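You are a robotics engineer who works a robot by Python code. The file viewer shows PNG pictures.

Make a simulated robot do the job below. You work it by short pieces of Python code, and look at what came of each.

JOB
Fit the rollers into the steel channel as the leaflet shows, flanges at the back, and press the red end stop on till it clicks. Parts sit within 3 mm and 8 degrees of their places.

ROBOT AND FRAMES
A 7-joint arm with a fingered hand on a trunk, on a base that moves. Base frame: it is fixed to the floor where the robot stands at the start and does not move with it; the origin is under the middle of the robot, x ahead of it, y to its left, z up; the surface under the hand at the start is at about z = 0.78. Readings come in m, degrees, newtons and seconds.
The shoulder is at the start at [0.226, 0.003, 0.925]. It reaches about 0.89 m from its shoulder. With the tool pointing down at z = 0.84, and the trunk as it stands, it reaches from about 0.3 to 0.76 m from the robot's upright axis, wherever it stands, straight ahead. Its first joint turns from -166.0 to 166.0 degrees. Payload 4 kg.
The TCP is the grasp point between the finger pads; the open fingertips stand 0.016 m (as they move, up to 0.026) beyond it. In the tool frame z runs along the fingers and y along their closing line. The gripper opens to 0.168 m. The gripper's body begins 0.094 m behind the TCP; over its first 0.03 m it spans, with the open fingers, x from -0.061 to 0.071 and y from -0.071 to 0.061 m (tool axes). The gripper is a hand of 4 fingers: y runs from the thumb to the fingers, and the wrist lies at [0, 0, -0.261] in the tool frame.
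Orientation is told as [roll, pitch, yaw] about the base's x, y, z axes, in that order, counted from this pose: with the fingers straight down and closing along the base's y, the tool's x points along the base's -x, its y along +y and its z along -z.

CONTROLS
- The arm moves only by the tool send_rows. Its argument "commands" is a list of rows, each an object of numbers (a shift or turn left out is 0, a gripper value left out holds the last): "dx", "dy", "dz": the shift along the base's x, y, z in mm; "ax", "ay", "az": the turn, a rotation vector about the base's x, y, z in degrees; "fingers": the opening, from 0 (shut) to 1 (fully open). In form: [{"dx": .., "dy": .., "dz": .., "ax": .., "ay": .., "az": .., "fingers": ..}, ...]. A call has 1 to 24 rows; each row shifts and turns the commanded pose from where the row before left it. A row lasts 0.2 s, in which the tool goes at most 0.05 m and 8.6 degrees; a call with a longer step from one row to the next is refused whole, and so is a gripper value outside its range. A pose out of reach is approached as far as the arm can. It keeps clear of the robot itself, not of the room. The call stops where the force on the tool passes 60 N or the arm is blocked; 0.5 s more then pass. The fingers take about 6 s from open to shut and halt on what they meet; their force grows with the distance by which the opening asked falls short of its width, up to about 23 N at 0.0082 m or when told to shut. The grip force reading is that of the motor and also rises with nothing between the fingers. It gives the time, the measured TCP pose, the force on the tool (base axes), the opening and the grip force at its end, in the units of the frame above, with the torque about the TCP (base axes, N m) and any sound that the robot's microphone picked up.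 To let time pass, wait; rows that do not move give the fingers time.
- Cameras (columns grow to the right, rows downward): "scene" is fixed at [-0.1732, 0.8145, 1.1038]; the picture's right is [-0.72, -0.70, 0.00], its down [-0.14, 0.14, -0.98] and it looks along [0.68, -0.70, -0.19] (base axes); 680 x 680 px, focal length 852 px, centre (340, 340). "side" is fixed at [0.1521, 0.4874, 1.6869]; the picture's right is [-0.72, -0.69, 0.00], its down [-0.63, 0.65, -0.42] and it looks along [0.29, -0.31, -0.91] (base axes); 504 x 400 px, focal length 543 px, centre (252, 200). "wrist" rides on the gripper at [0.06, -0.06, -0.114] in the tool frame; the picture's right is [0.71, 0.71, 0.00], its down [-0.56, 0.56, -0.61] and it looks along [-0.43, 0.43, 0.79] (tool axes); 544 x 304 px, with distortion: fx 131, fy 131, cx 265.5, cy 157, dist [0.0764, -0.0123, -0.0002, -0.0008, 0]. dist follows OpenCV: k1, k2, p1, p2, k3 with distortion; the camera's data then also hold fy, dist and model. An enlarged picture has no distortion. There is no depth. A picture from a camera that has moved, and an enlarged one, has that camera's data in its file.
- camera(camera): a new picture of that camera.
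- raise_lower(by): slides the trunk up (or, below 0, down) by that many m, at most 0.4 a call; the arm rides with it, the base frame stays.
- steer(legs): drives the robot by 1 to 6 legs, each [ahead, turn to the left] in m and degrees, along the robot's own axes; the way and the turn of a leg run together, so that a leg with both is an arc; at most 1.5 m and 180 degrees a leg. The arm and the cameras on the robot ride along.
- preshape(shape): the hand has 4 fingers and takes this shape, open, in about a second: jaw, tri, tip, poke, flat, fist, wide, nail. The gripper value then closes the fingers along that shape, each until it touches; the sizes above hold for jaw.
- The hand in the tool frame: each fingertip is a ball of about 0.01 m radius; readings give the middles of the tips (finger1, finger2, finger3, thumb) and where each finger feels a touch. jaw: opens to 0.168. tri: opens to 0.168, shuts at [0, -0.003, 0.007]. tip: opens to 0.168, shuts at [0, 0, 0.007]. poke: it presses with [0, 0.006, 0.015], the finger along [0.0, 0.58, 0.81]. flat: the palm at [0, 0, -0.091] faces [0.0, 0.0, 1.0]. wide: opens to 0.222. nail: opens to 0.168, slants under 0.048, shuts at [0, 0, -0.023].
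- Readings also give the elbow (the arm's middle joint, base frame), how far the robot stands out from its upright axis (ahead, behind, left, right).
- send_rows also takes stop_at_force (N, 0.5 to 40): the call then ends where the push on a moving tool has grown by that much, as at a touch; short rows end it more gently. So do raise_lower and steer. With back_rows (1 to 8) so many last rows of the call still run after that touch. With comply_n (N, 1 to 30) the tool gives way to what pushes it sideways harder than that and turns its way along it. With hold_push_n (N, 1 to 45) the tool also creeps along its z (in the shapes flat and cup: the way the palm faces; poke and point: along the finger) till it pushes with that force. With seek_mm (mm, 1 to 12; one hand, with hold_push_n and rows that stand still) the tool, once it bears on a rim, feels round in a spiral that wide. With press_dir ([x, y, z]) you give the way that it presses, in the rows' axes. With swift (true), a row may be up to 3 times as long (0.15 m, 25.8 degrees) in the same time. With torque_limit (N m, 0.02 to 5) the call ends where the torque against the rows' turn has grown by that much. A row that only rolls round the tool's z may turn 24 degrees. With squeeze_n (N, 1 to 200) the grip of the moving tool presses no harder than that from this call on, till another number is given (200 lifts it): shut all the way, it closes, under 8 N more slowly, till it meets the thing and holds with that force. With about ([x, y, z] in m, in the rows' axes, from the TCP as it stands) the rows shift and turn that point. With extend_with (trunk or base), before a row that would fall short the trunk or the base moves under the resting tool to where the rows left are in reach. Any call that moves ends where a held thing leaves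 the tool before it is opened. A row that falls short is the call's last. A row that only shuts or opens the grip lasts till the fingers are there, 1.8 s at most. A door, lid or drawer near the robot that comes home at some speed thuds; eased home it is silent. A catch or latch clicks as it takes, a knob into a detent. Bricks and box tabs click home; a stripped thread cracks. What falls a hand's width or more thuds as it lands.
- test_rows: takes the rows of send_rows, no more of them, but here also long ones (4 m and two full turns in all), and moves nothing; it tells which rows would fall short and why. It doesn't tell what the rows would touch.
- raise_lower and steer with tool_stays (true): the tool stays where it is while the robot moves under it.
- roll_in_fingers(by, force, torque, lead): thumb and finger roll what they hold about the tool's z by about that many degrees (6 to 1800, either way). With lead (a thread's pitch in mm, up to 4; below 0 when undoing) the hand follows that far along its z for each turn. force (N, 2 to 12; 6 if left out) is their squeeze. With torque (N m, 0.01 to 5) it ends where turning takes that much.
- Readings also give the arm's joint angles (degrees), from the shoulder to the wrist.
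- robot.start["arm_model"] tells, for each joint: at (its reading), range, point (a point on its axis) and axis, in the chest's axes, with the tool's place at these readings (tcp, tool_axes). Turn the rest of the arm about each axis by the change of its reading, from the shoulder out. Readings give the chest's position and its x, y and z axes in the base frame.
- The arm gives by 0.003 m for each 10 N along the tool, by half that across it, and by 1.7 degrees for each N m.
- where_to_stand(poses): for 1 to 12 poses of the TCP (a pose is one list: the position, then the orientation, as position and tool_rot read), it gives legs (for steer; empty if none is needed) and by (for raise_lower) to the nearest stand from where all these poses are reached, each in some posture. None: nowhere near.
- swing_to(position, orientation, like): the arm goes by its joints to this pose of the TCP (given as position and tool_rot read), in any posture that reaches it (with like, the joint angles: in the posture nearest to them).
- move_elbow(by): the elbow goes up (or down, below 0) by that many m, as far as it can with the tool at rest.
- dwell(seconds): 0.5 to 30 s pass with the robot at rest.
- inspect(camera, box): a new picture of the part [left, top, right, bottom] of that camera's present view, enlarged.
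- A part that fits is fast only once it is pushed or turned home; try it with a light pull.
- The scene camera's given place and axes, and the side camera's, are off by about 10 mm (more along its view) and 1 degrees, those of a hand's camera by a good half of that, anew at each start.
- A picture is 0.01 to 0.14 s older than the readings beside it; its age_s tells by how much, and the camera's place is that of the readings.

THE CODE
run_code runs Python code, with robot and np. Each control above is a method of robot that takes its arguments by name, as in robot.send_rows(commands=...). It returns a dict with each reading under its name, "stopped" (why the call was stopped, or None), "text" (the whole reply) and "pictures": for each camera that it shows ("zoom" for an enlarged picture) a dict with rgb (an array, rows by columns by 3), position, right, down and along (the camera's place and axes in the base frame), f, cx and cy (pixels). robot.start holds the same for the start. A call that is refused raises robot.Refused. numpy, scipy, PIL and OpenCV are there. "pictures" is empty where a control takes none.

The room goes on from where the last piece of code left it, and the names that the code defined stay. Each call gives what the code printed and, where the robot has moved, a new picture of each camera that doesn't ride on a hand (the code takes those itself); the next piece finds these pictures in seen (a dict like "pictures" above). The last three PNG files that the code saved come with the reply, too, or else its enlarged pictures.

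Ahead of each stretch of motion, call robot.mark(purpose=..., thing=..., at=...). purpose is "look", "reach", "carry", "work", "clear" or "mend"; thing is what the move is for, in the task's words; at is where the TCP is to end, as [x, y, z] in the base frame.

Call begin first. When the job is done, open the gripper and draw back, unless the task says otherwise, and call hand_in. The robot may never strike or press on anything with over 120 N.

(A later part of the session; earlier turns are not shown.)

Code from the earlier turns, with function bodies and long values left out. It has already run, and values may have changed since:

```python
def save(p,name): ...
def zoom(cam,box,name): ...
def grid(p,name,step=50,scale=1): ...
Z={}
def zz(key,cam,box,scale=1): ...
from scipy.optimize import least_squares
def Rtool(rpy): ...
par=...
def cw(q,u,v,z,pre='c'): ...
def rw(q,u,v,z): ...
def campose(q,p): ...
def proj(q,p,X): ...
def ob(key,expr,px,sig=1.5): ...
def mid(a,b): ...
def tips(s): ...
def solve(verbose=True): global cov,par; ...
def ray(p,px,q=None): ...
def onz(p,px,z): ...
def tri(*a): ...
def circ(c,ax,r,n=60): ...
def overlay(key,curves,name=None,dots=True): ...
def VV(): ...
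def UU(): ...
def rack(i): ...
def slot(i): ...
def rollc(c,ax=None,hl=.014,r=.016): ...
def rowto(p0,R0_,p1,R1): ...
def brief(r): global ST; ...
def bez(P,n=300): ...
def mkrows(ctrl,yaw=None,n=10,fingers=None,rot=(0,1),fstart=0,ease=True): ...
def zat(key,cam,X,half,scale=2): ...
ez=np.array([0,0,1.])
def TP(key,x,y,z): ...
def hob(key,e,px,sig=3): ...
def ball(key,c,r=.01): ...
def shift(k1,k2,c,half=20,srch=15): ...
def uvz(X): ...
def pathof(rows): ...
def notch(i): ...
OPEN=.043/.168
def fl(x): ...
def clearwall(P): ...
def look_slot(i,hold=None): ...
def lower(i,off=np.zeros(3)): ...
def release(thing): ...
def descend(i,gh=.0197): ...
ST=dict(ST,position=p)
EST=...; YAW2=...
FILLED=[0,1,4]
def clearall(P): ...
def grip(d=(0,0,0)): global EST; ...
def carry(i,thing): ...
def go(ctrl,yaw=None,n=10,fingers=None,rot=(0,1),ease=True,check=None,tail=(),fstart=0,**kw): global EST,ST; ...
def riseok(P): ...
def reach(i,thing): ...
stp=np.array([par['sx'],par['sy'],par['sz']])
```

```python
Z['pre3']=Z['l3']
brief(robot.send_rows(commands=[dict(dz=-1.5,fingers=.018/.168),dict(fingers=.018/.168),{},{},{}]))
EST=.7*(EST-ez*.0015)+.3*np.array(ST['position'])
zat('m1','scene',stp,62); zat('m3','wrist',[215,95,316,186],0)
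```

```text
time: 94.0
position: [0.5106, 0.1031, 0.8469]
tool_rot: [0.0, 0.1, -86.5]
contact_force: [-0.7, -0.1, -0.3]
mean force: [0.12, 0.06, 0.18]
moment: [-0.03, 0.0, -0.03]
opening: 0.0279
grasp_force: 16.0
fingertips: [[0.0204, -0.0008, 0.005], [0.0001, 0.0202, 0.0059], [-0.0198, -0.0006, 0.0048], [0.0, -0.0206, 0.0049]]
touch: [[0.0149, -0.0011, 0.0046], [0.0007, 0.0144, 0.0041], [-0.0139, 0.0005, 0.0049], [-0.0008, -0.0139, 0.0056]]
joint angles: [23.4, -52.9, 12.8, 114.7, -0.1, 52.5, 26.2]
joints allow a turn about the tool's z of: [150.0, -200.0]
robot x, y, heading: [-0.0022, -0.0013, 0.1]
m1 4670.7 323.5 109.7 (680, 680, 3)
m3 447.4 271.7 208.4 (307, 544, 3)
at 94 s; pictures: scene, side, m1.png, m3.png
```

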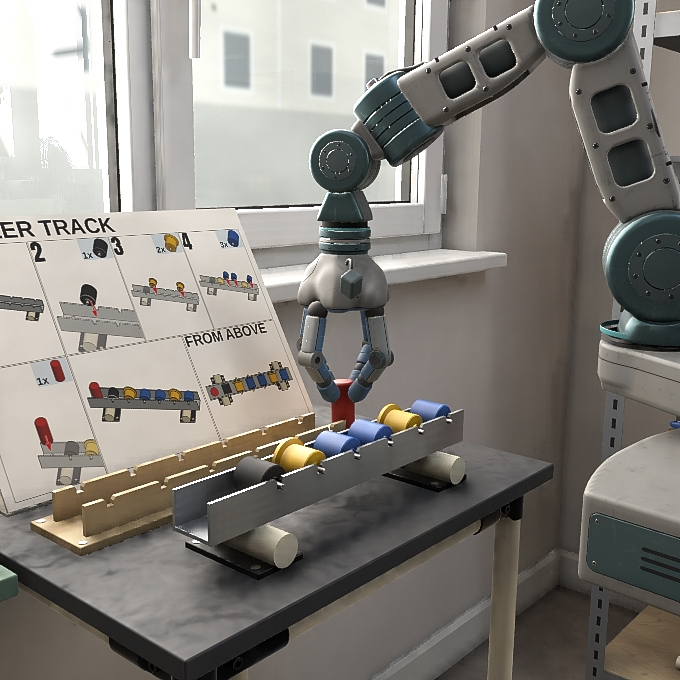

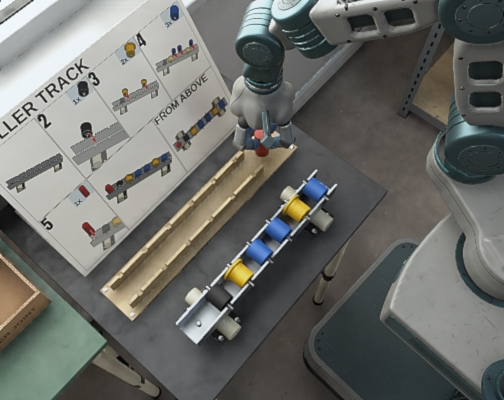

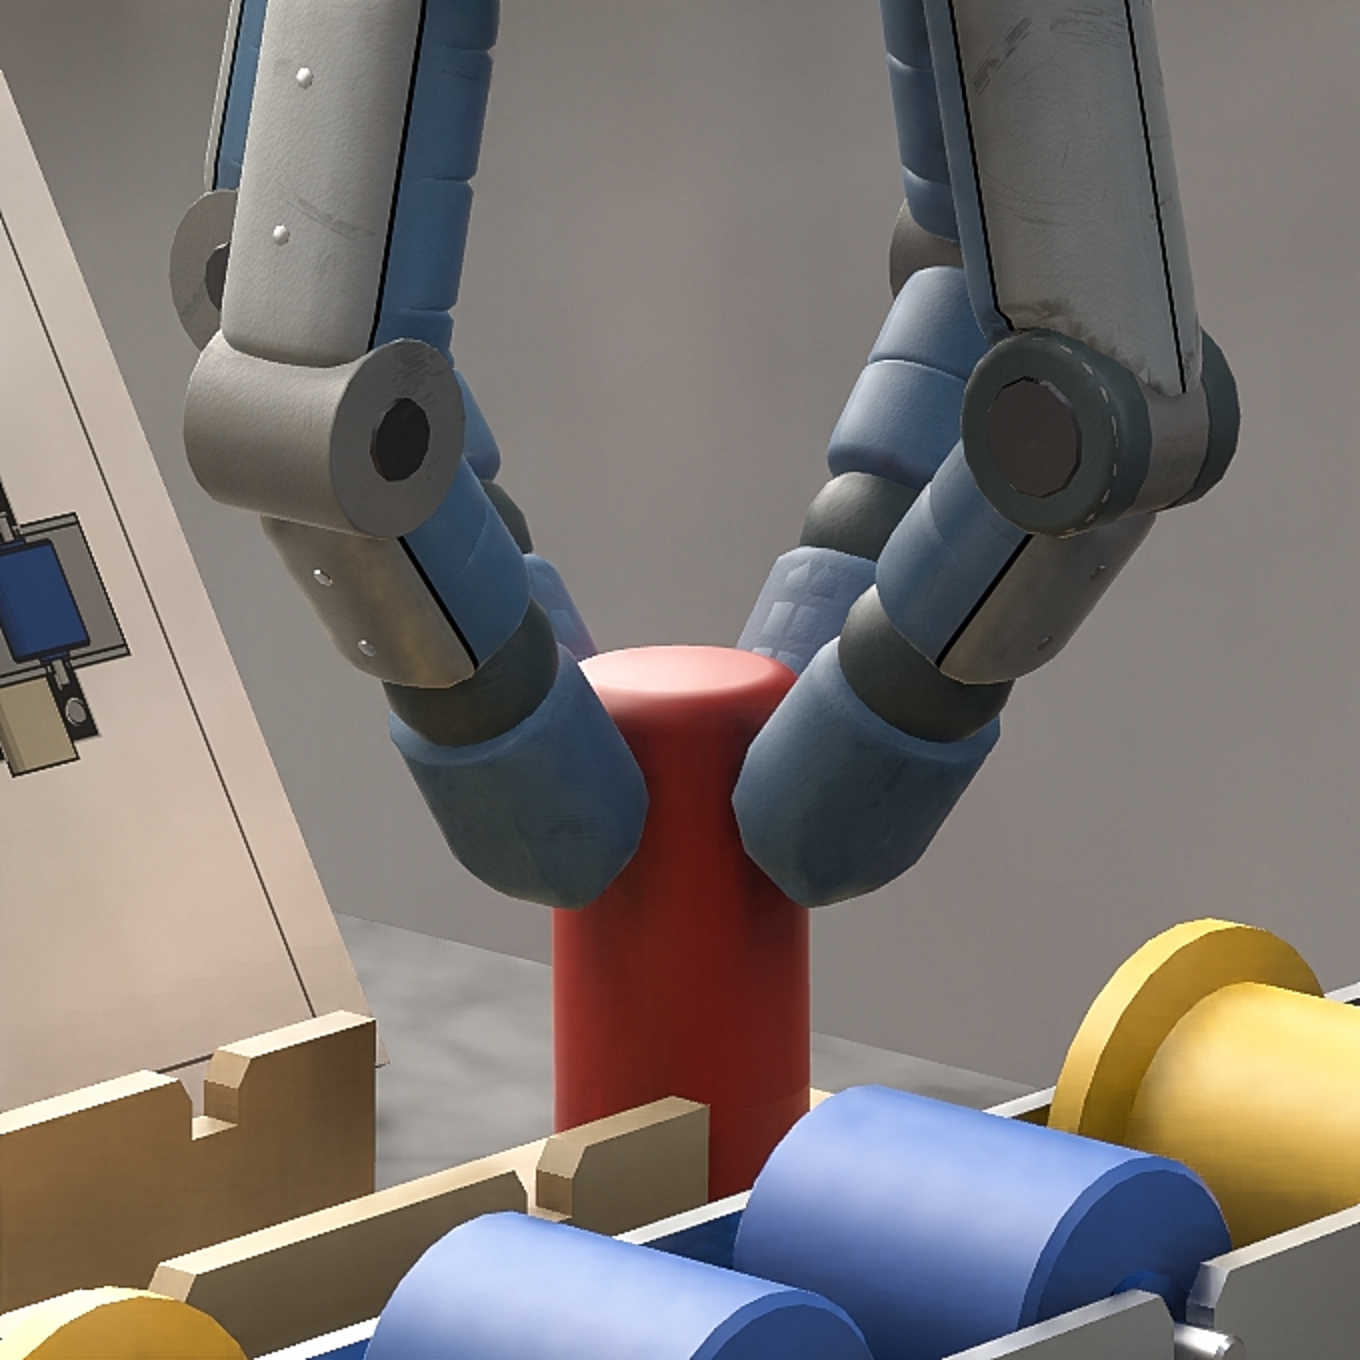

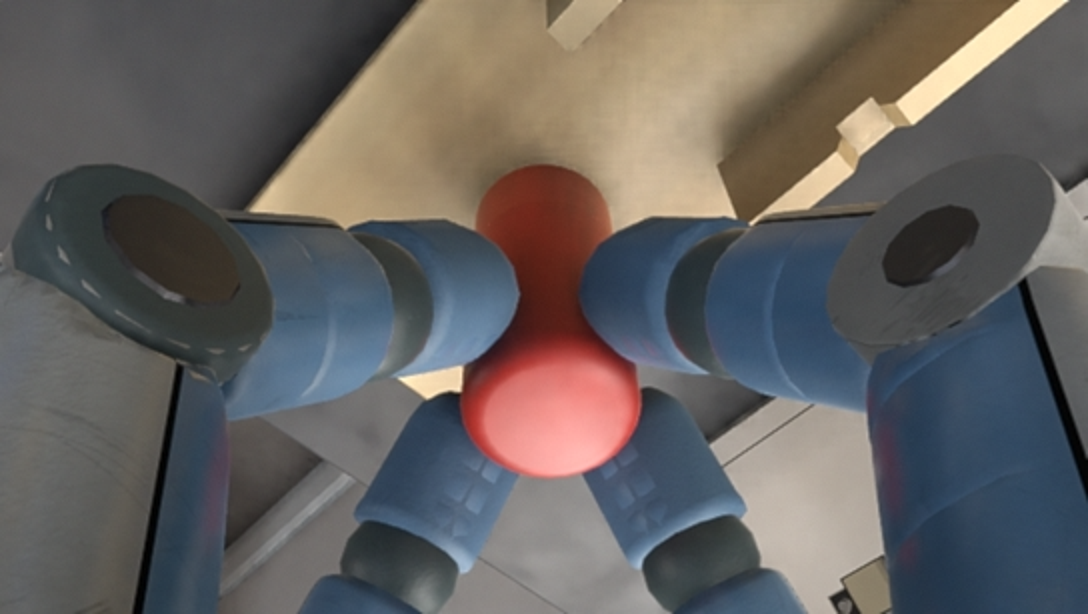

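```python
peg=cw(par,par['up'],0,par['zp']); SB=.055
t=np.array([peg[0],peg[1],.909]); p=EST
robot.mark(purpose='carry',thing='red end stop',at=fl([peg[0],peg[1],.889]))
def chk(P):
    print(P)
    assert all(z>.932 for u,v,z in P if v<.05 and u>.04),'rollers'
    assert all(z>.915 for u,v,z in P if .003<v<.06),'wall'
    assert all(z>.885 for u,v,z in P if u<.33),'rack'
go([[p[0],p[1],.95],[(p[0]+t[0])/2,(p[1]+t[1])/2,.94],[t[0],t[1],.985],t],yaw=YAW2,n=17,check=chk)
zat('p1','scene',peg+ez*.05,66); zat('p3','wrist',[235,100,296,170],0); zat('p2','side',peg+ez*.02,50)
def stopc(T,sb=SB): return [circ(T-ez*sb,ez,.014),circ(T+ez*(.058-sb),ez,.014)]
overlay('p1',stopc(t),'p1.png');overlay('p2',stopc(t),'p2.png');overlay('p3',stopc(np.array(ST['position']))+[circ(peg,ez,.0035,20)],'p3.png')
```

```text
[[0.3477 0.1417 0.8563]
 [0.3441 0.1401 0.8714]
 [0.3344 0.1359 0.8886]
 [0.3178 0.1286 0.9045]
 [0.2957 0.1189 0.9175]
 [0.27   0.1076 0.9277]
 [0.2419 0.0952 0.9357]
 [0.2124 0.0823 0.9419]
 [0.1824 0.0691 0.9465]
 [0.1525 0.0559 0.9497]
 [0.1235 0.0432 0.9513]
 [0.0961 0.0312 0.9511]
 [0.0711 0.0202 0.9486]
 [0.0496 0.0107 0.9427]
 [0.0338 0.0038 0.9324]
 [0.0264 0.0006 0.9192]
 [0.0251 0.     0.909 ]]
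time: 97.8
position: [0.348, 0.415, 0.9058]
tool_rot: [0.0, 0.0, -86.5]
contact_force: [0.3, -0.2, -0.1]
moment: [0.02, 0.03, -0.01]
opening: 0.028
grasp_force: 16.6
fingertips: [[0.0204, -0.0008, 0.005], [0.0007, 0.0202, 0.0049], [-0.0198, -0.0006, 0.0048], [0.0, -0.0206, 0.0049]]
touch: [[0.0137, -0.0005, 0.0041], [0.001, 0.0141, 0.0046], [-0.0133, 0.0014, 0.0045], [-0.0008, -0.0141, 0.0055]]
joint angles: [-12.8, -58.8, 19.1, 92.9, -0.1, 68.1, 68.4]
joints allow a turn about the tool's z of: [110.0, -240.0]
robot x, y, heading: [-0.0022, -0.0013, 0.1]
aim [0.3477 0.4168 0.909 ] est [0.3478 0.4162 0.9079]
p1 4387.7 989.1 -216.4 (680, 680, 3)
p3 581.5 271.7 249.6 (307, 544, 3)
p2 2734.8 529.2 -402.3 (400, 504, 3)
at 98 s; pictures: scene, side, p1.png, p2.png, p3.png
```

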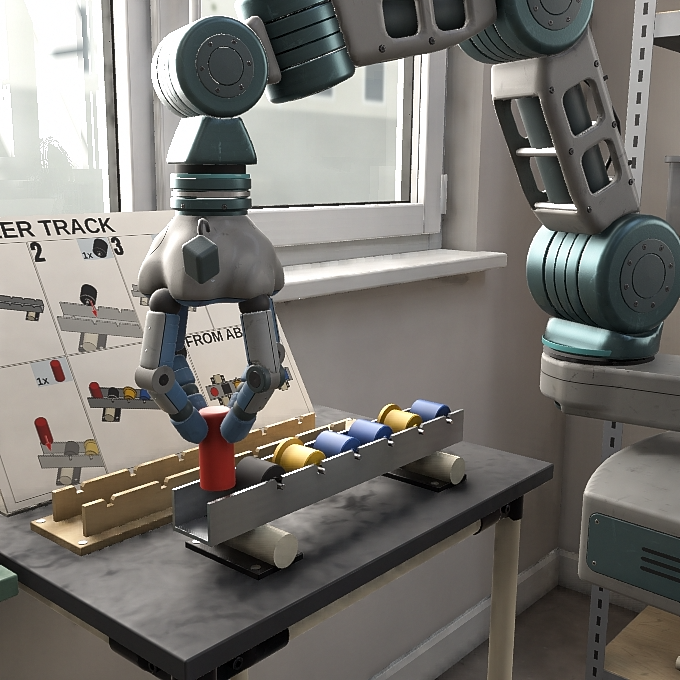

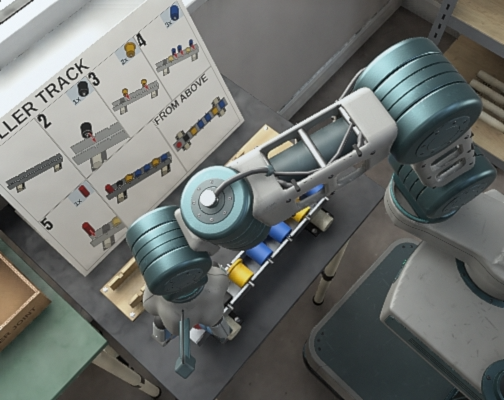

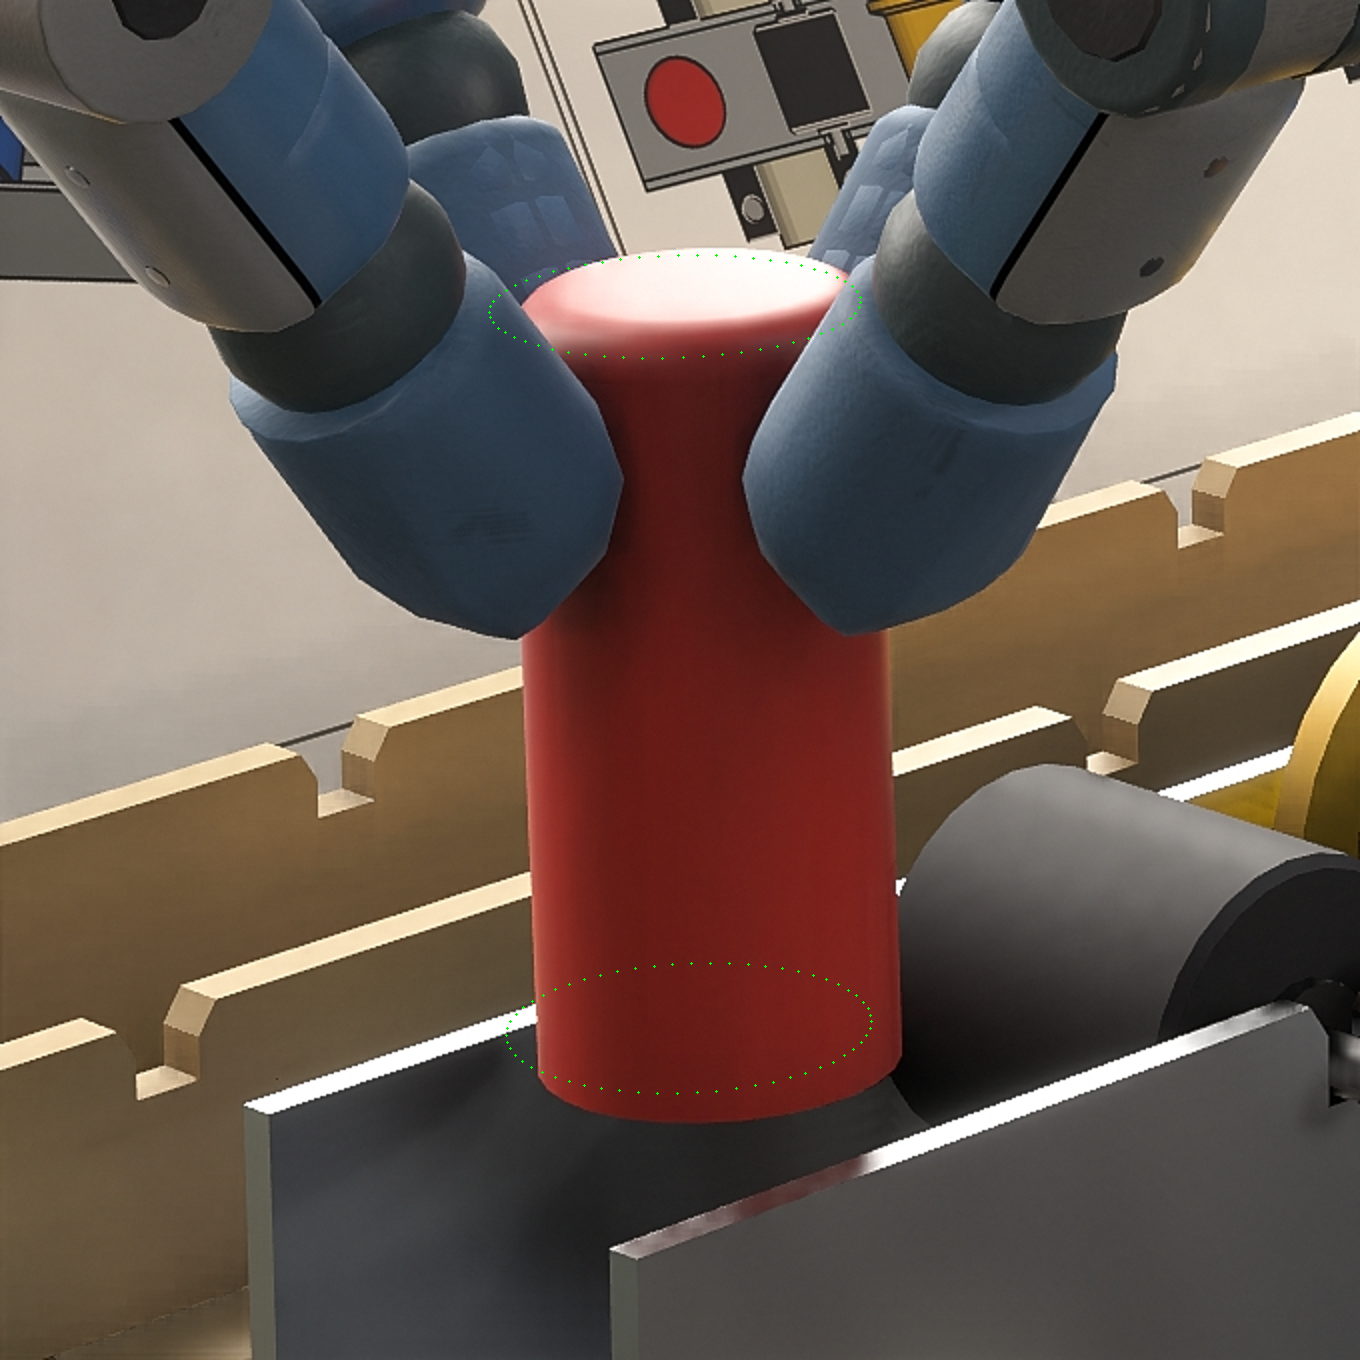

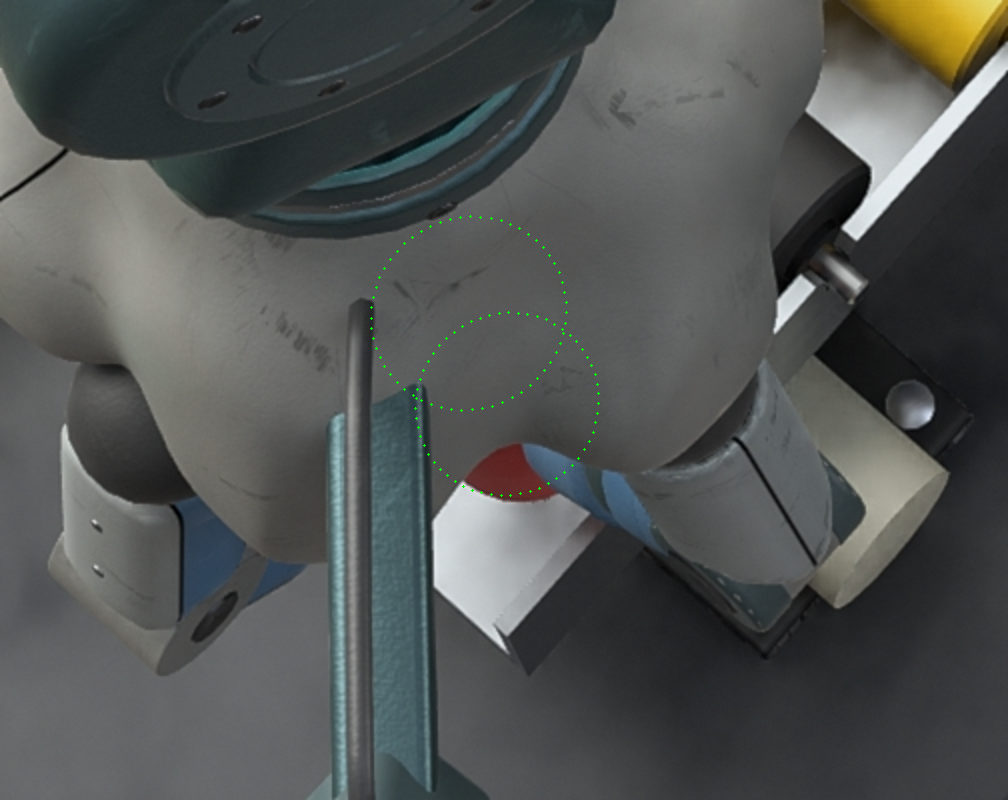

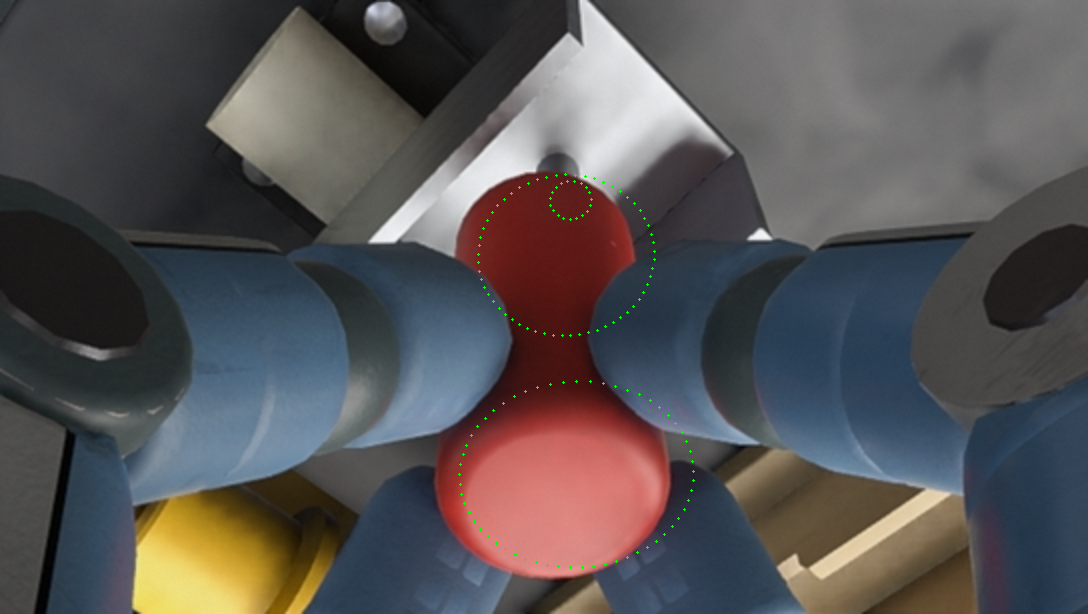

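```python
b0=t-ez*SB
def f(d):
    a=proj(par,Z['p1'],circ(b0+d,ez,.014,200)); b=proj(par,Z['p2'],circ(b0+d,ez,.014,400))
    e=[np.min(np.linalg.norm(b-np.array(q),axis=1)) for q in[(465,483),(490,497),(520,502),(555,495)]]
    return [a[:,0].min()-539,a[:,0].max()-902,a[:,1].max()-1123,b[:,1].max()-502]+e
s=least_squares(f,np.zeros(3),x_scale=.001); dd=s.x; print(dd*1000,s.fun)
print('measured-aim',(np.array(ST['position'])-t)*1000)
print('peg from i2',onz(Z['i2'],(271,748),par['zp'])-peg, 'b1',onz(Z['b1'],(356,511),par['zp'])-peg)
```

```text
[-2.1592 -1.3351 -2.1405] [-0.9033  1.0557  0.0263  0.0792  0.5051  0.3993  0.5845  0.532 ]
measured-aim [ 0.2549 -1.8265 -3.2   ]
peg from i2 [0.0001 0.0001 0.    ] b1 [0.0002 0.0001 0.    ]
at 98 s; pictures: none, as the robot has not moved
```

```python
T0=np.array(ST['position']); B0=b0+dd
rows=[dict(dx=1.5,dy=.9,dz=-4.5),dict(dx=.8,dy=.5,dz=-4.5),dict(dz=-4.5),dict(dz=-3.5)]+[dict(dz=-2.5)]*7
brief(robot.send_rows(commands=rows,stop_at_force=5)); print(ST['stopped'])
EST=np.array(ST['position']); print('foot',B0+EST-T0,'peg',peg)
zat('p1','scene',peg+ez*.04,66); zat('p3','wrist',[235,100,296,170],0); zat('p2','side',peg+ez*.02,50)
tt=np.array([peg[0],peg[1],(B0+EST-T0)[2]+SB])
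overlay('p1',stopc(tt),'p1.png');overlay('p2',stopc(tt),'p2.png')
```

```text
time: 100.5
position: [0.3501, 0.4185, 0.8745]
tool_rot: [-0.1, 0.0, -86.5]
contact_force: [-0.5, -1.2, 0.4]
moment: [-0.05, 0.02, -0.01]
opening: 0.028
grasp_force: 15.9
fingertips: [[0.0204, -0.0008, 0.005], [-0.0004, 0.02, 0.0058], [-0.0198, -0.0006, 0.0048], [0.0, -0.0206, 0.0049]]
touch: [[0.0142, -0.0011, 0.0056], [0.0014, 0.014, 0.0055], [-0.0139, 0.0004, 0.0054], [-0.001, -0.0135, 0.0052]]
joint angles: [-12.4, -59.1, 22.1, 95.1, -0.2, 62.8, 68.2]
joints allow a turn about the tool's z of: [110.0, -240.0]
robot x, y, heading: [-0.0022, -0.0013, 0.1]
None
foot [0.3477 0.419  0.8206] peg [0.3477 0.4168 0.8317]
p1 4387.7 989.1 -278.2 (680, 680, 3)
p3 581.5 271.7 249.6 (307, 544, 3)
p2 2734.8 529.2 -402.3 (400, 504, 3)
at 101 s; pictures: scene, side, p3.png, p1.png, p2.png
```

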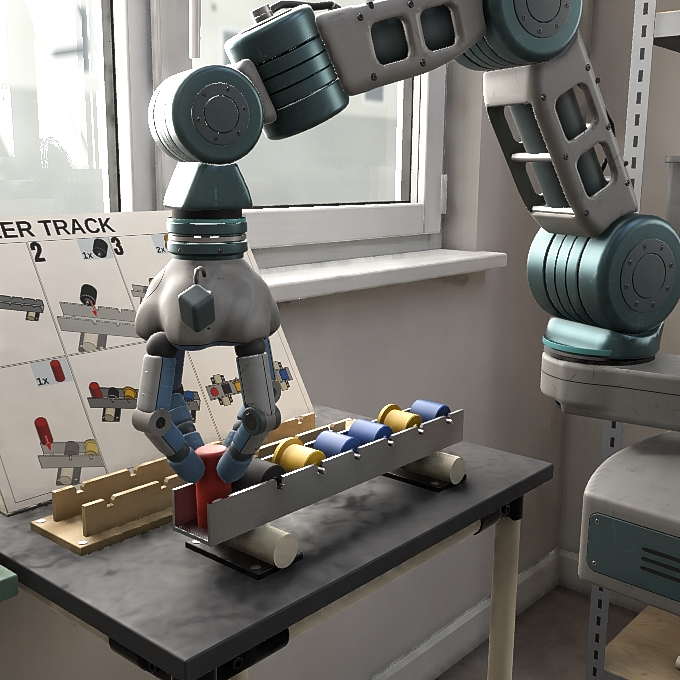

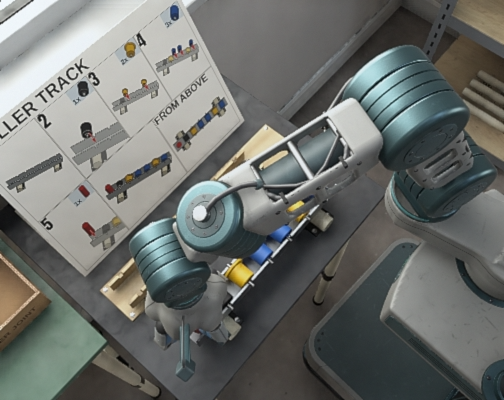

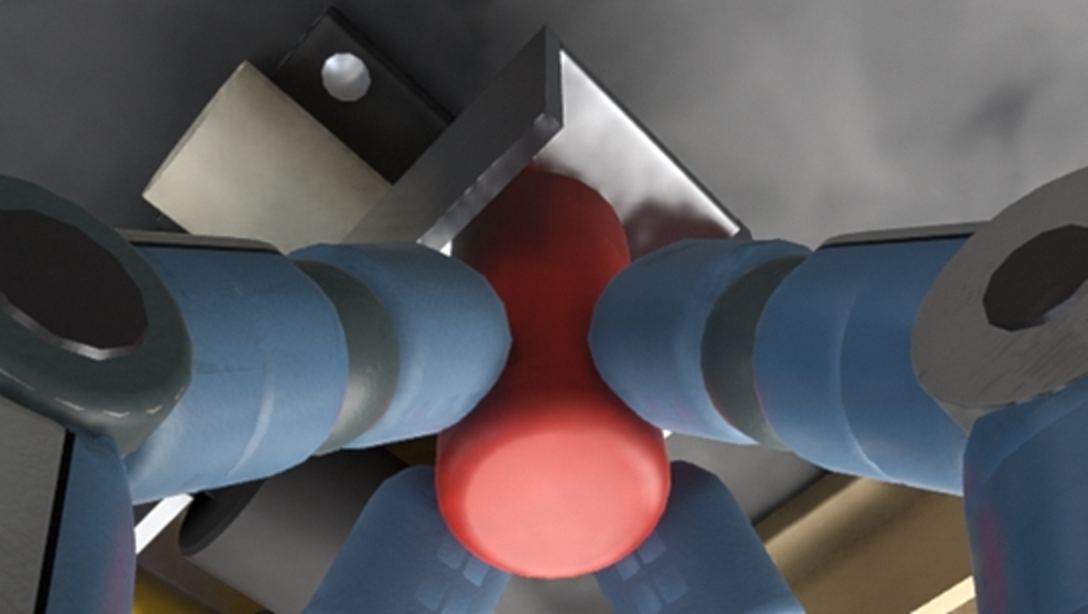

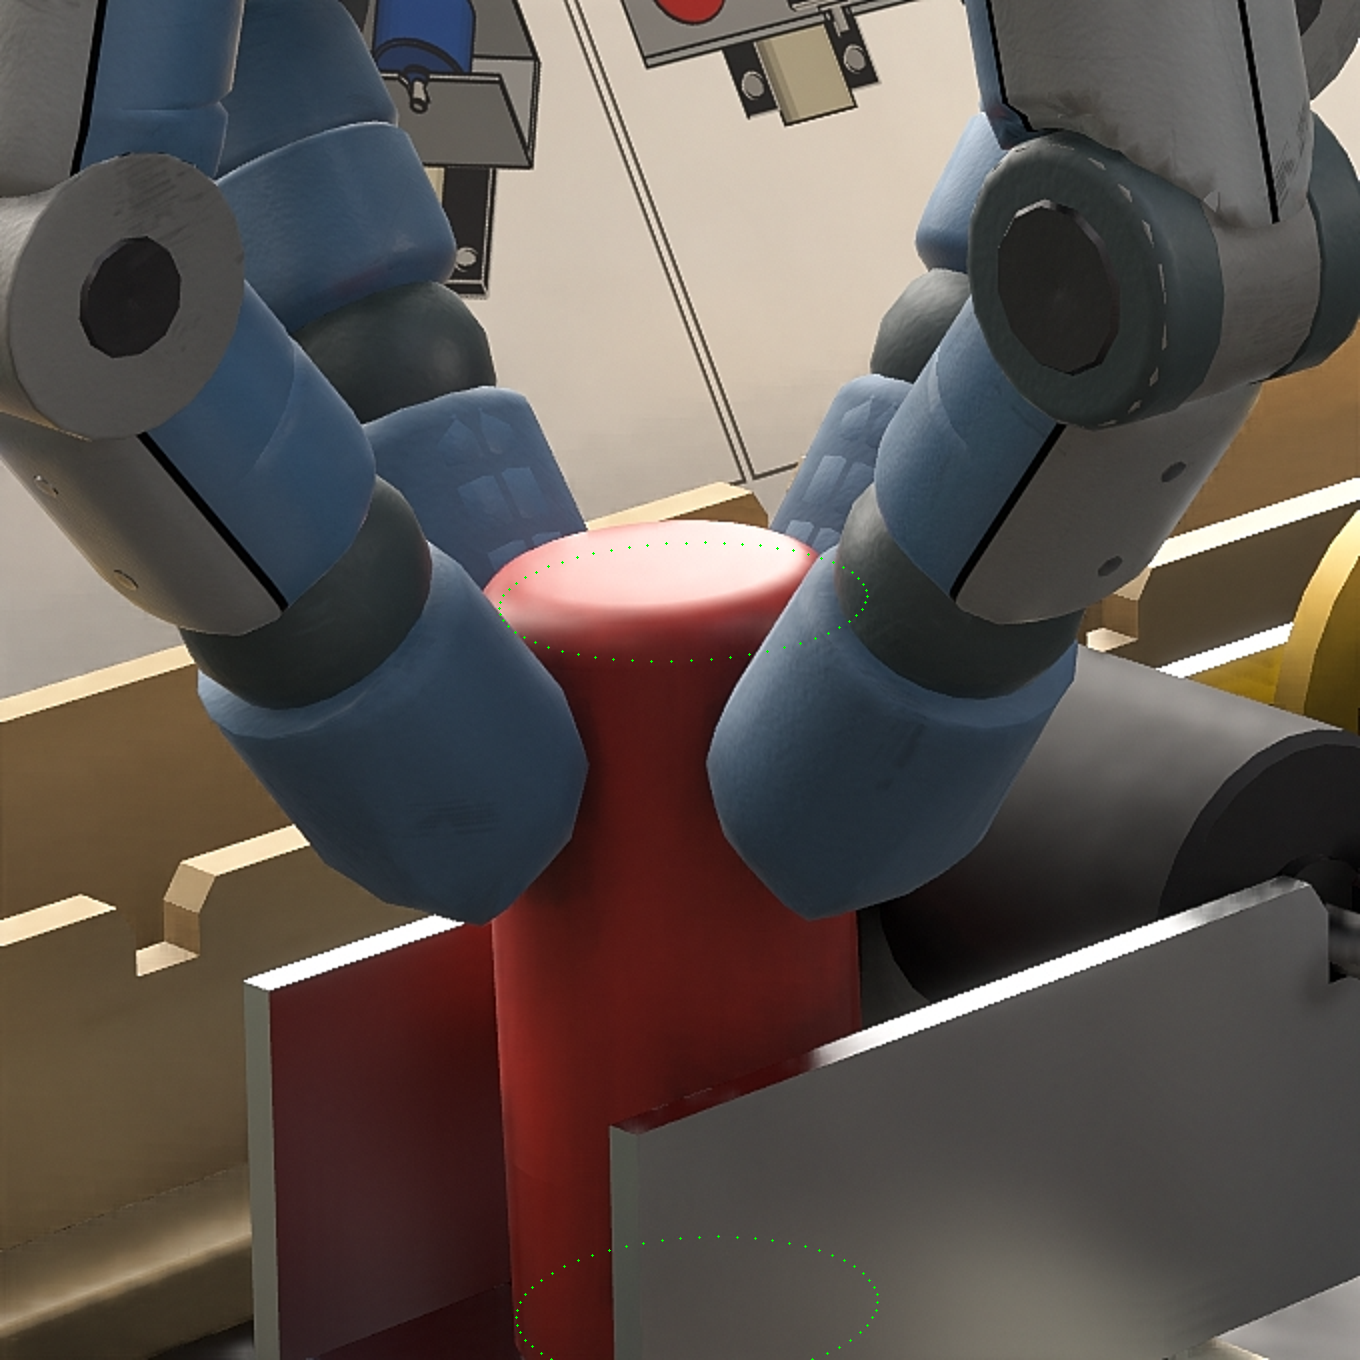

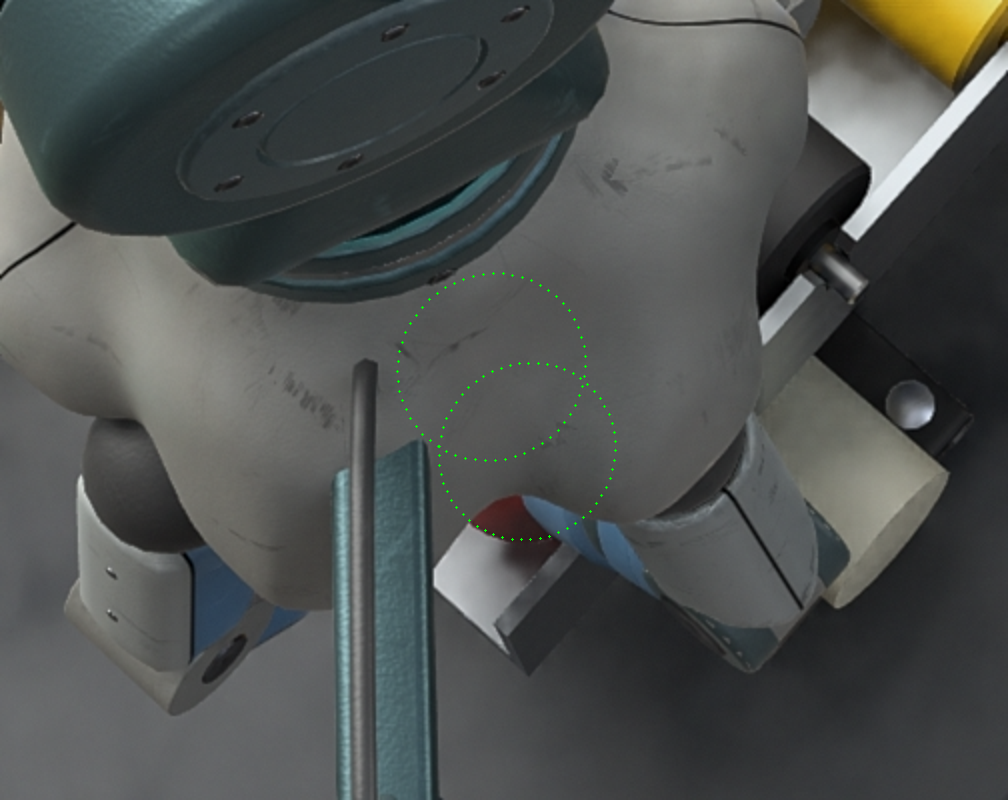

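```python
robot.mark(purpose='work',thing='red end stop',at=fl([peg[0],peg[1],.870]))
rows=[dict(dx=-.6,dy=-1.0,dz=-1.0)]+[dict(dz=-1.5)]*9
r=robot.send_rows(commands=rows,stop_at_force=26); brief(r); print(ST['stopped'])
EST=np.array(ST['position']); print('foot',B0+EST-T0)
zat('p1','scene',peg+ez*.02,62); zat('p3','wrist',[235,100,296,170],0)
```

```text
time: 103.3
position: [0.348, 0.4161, 0.8724]
tool_rot: [0.2, 0.1, -86.7]
contact_force: [-2.6, -1.5, 2.4]
moment: [-0.02, 0.01, -0.01]
opening: 0.0286
grasp_force: 23.3
fingertips: [[0.0204, -0.0008, 0.005], [0.0002, 0.0197, 0.0052], [-0.0198, -0.0006, 0.0048], [0.0, -0.0206, 0.0049]]
touch: [[0.0138, -0.0014, 0.0047], [0.0011, 0.0129, 0.0051], [-0.0141, 0.0024, 0.0048], [-0.0015, -0.014, 0.0045]]
joint angles: [-12.4, -59.4, 21.8, 96.0, 0.2, 61.9, 68.3]
joints allow a turn about the tool's z of: [110.0, -240.0]
robot x, y, heading: [-0.0022, -0.0013, 0.1]
heard: snap
stopped in row 10: the force on the tool changed by as much as was asked; the commanded pose now lies on the row's line, as far along as the tool got
stopped in row 10: the force on the tool changed by as much as was asked; the commanded pose now lies on the row's line, as far along as the tool got
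foot [0.3456 0.4166 0.8185]
p1 4670.7 1031.0 -449.7 (680, 680, 3)
p3 581.5 271.7 249.6 (307, 544, 3)
at 103 s; pictures: scene, side, p1.png, p3.png
```

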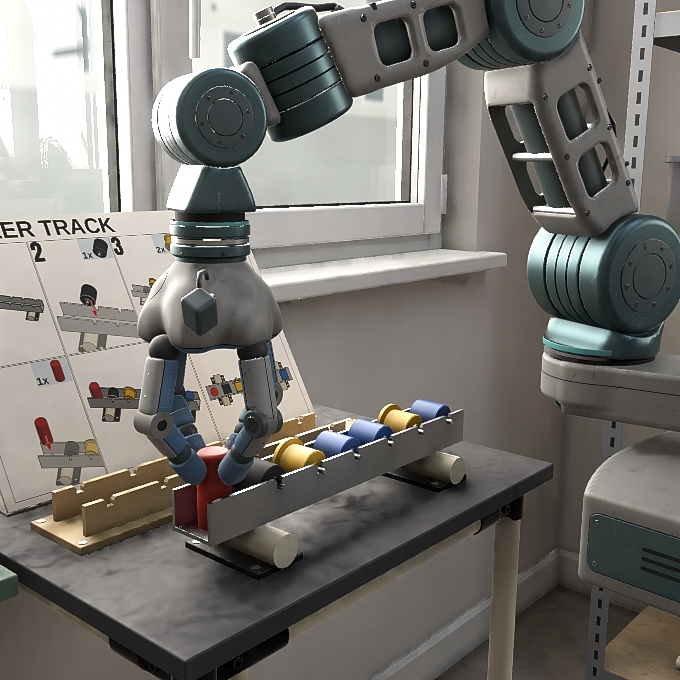

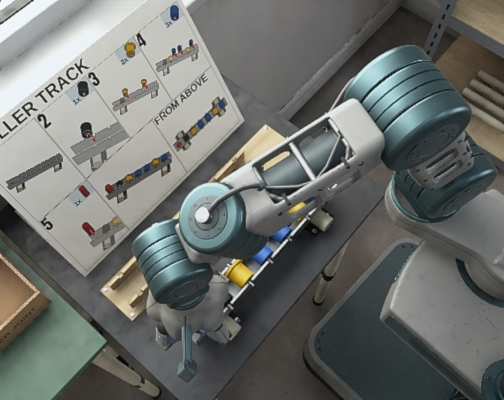

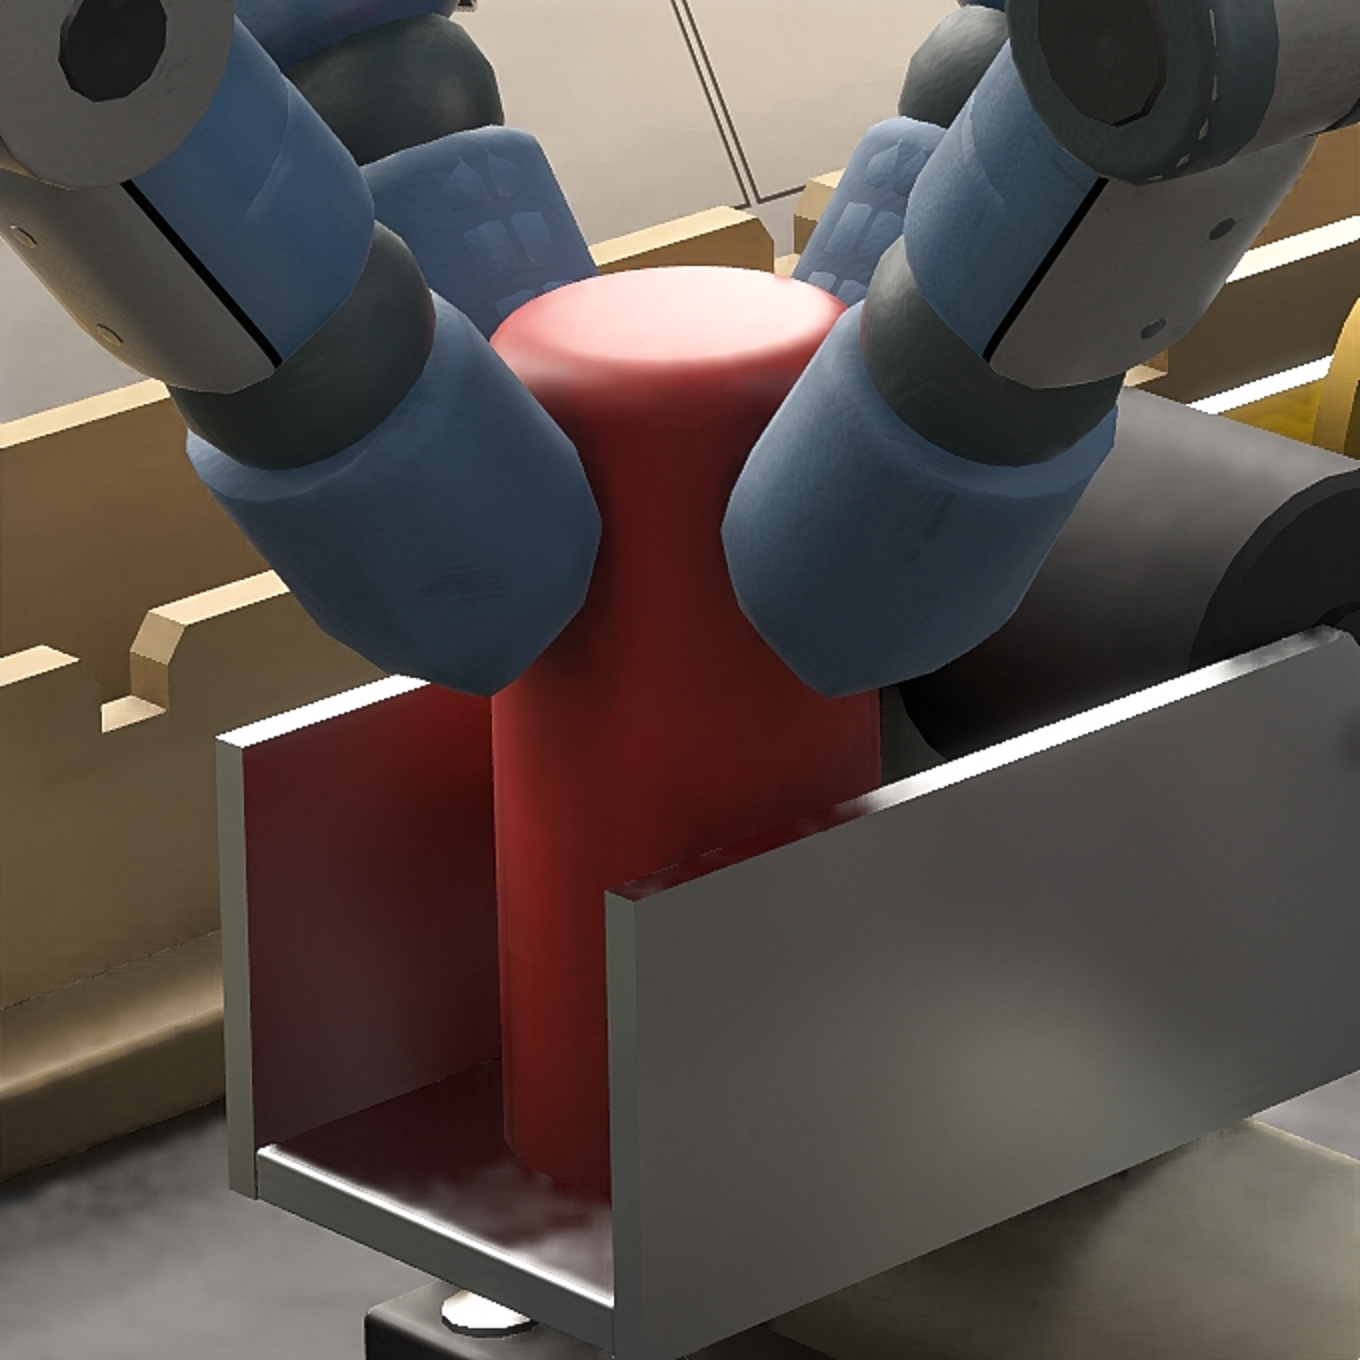

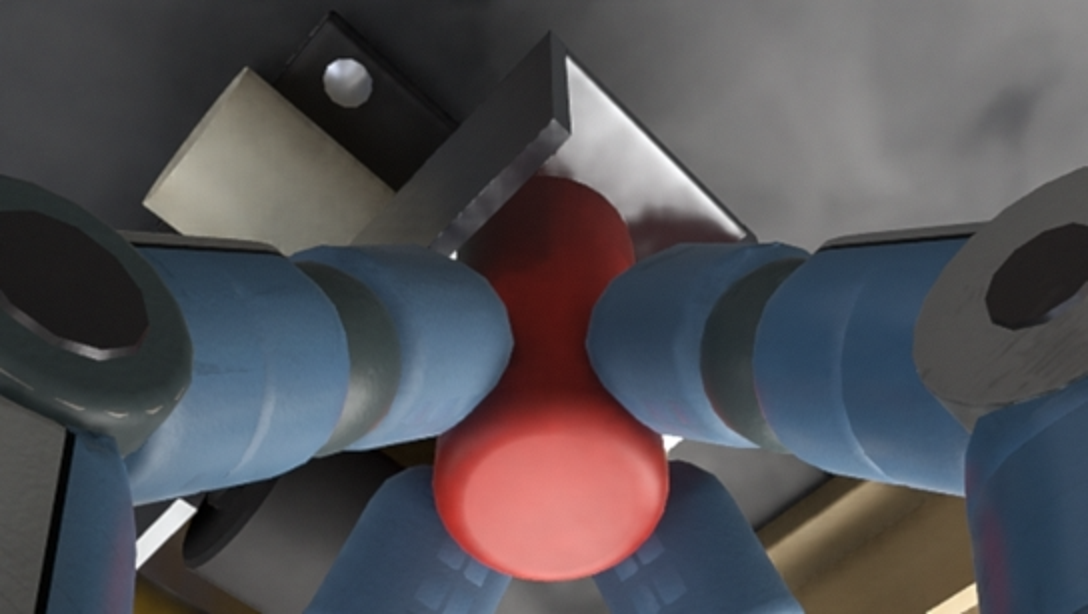

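```python
Z['q0']=Z['p1']
robot.mark(purpose='work',thing='red end stop',at=fl(EST+ez*.002))
brief(robot.send_rows(commands=[dict(dz=.8,dx=-.3,dy=-.2),dict(dz=.8),dict(dz=.8),{},{}],stop_at_force=8))
zat('q1','scene',peg+ez*.02,62,1)
print(shift('q0','q1',(560,1160),22,8),shift('q0','q1',(680,290),35,12))
```

```text
time: 104.4
position: [0.3481, 0.416, 0.8725]
tool_rot: [0.0, 0.0, -86.3]
contact_force: [-2.2, 1.4, -2.3]
mean force: [-2.34, 1.0, -2.11]
moment: [-0.03, 0.0, -0.02]
opening: 0.0285
grasp_force: 23.2
fingertips: [[0.0204, -0.0008, 0.005], [0.0002, 0.0197, 0.0052], [-0.0198, -0.0006, 0.0048], [0.0, -0.0206, 0.0049]]
touch: [[0.0141, -0.001, 0.0051], [0.0005, 0.0132, 0.005], [-0.0135, 0.0003, 0.0047], [-0.0008, -0.0141, 0.0041]]
joint angles: [-12.4, -59.3, 21.9, 95.9, 0.1, 62.2, 68.0]
joints allow a turn about the tool's z of: [110.0, -240.0]
robot x, y, heading: [-0.0022, -0.0013, 0.1]
q1 4670.7 1031.0 -449.7 (680, 680, 3)
(np.float64(0.375), np.float64(0.125), np.float32(0.9774866)) (np.float64(0.125), np.float64(-0.125), np.float32(0.9990458))
at 104 s; pictures: scene, side, q1.png
```

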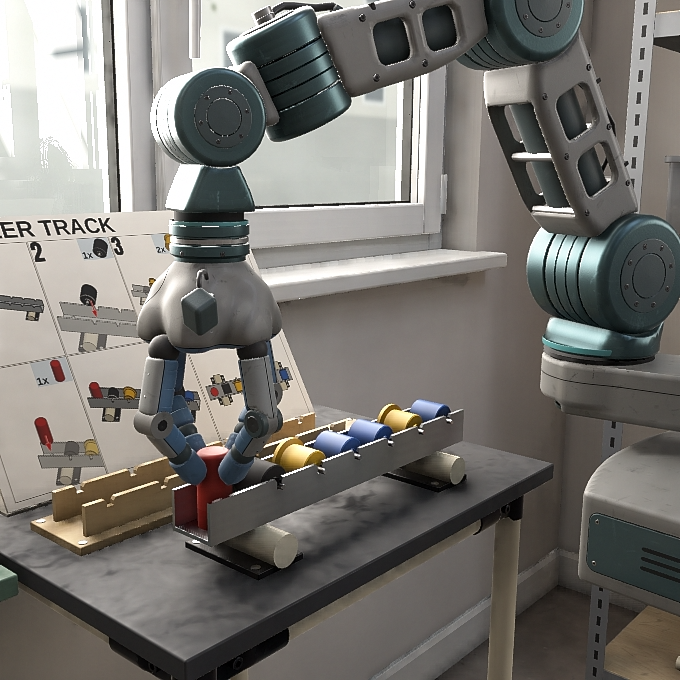

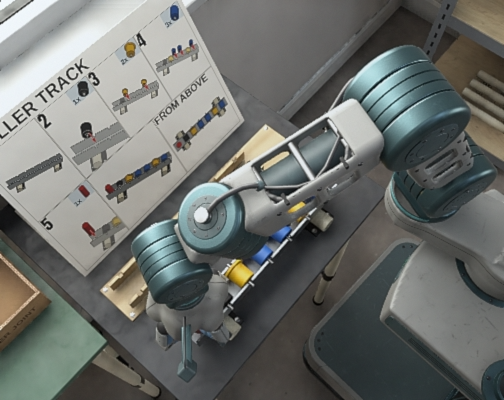

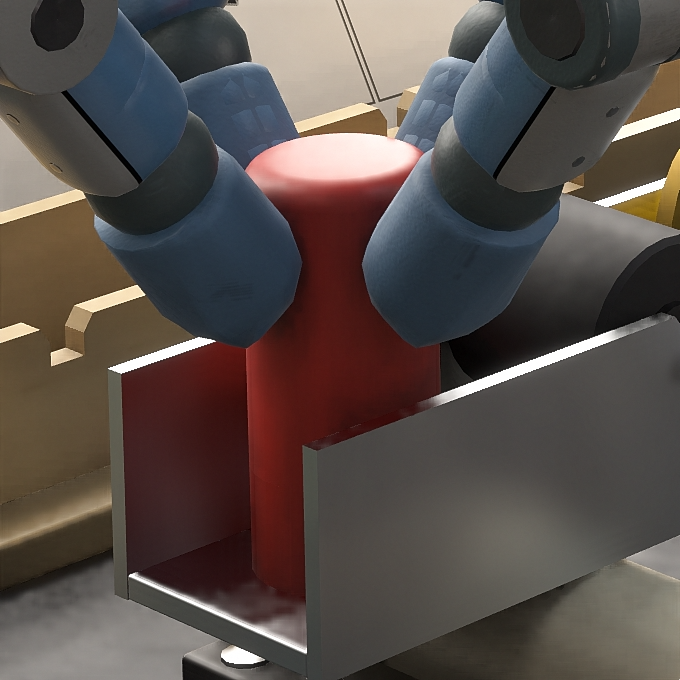

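```python
EST=np.array(ST['position']); out=EST+[0,0,.14]
robot.mark(purpose='clear',thing='red end stop',at=fl(out))
brief(robot.send_rows(commands=[dict(fingers=.041/.168)]))
if ST['opening']>.037 and ST['grasp_force']<3:
    EST=np.array(ST['position'])
    go([EST+ez*.14],n=10,fingers=.5,fstart=2)
zat('r1','scene',slot(0)+UU()*.01,88); zat('r2','scene',slot(3)+UU()*.02,82); zat('r3','wrist',[130,70,400,222],0)
ax=lambda i:[circ(slot(i)-VV()*par['ah'],VV(),.0025,14),circ(slot(i)+VV()*par['ah'],VV(),.0025,14)]
top=[circ(np.array([peg[0],peg[1],par['zb']+.003+.058]),ez,.014),circ(np.array([peg[0],peg[1],par['zb']+.003]),ez,.014)]
for k in('r1','r2'): overlay(k,sum([ax(i)[:1] for i in range(6)],[])+top,k+'.png')
```

```text
time: 105.7
position: [0.3495, 0.4164, 0.8731]
tool_rot: [-0.1, 0.0, -86.3]
contact_force: [-0.7, 0.4, -0.1]
mean force: [-0.91, 0.47, -0.48]
moment: [0.01, -0.01, -0.03]
opening: 0.0404
grasp_force: 0.1
fingertips: [[0.0288, 0.0011, 0.0076], [-0.0003, 0.0294, 0.0059], [-0.0289, -0.0002, 0.0066], [0.0001, -0.0297, 0.0068]]
joint angles: [-12.4, -59.1, 21.9, 95.7, 0.1, 62.4, 67.9]
joints allow a turn about the tool's z of: [110.0, -240.0]
robot x, y, heading: [-0.0022, -0.0013, 0.1]
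time: 108.1
position: [0.3489, 0.4176, 1.0108]
tool_rot: [-0.1, 0.0, -86.3]
contact_force: [-0.1, 0.2, 0.0]
moment: [0.0, -0.03, -0.01]
opening: 0.0832
grasp_force: 0.1
fingertips: [[0.051, -0.0003, 0.0067], [0.0, 0.0514, 0.0074], [-0.052, 0.0003, 0.0065], [-0.0007, -0.0508, 0.0072]]
joint angles: [-18.9, -51.2, 14.0, 78.6, 0.3, 87.3, 66.2]
joints allow a turn about the tool's z of: [180.0, -300.0]
robot x, y, heading: [-0.0022, -0.0013, 0.1]
aim [0.3495 0.4164 1.0131] est [0.3493 0.4168 1.0123]
r1 3290.7 618.2 -181.6 (680, 680, 3)
r2 3531.5 161.7 -45.6 (680, 680, 3)
r3 271.2 272.3 174.7 (307, 544, 3)
at 108 s; pictures: scene, side, r3.png, r1.png, r2.png
```

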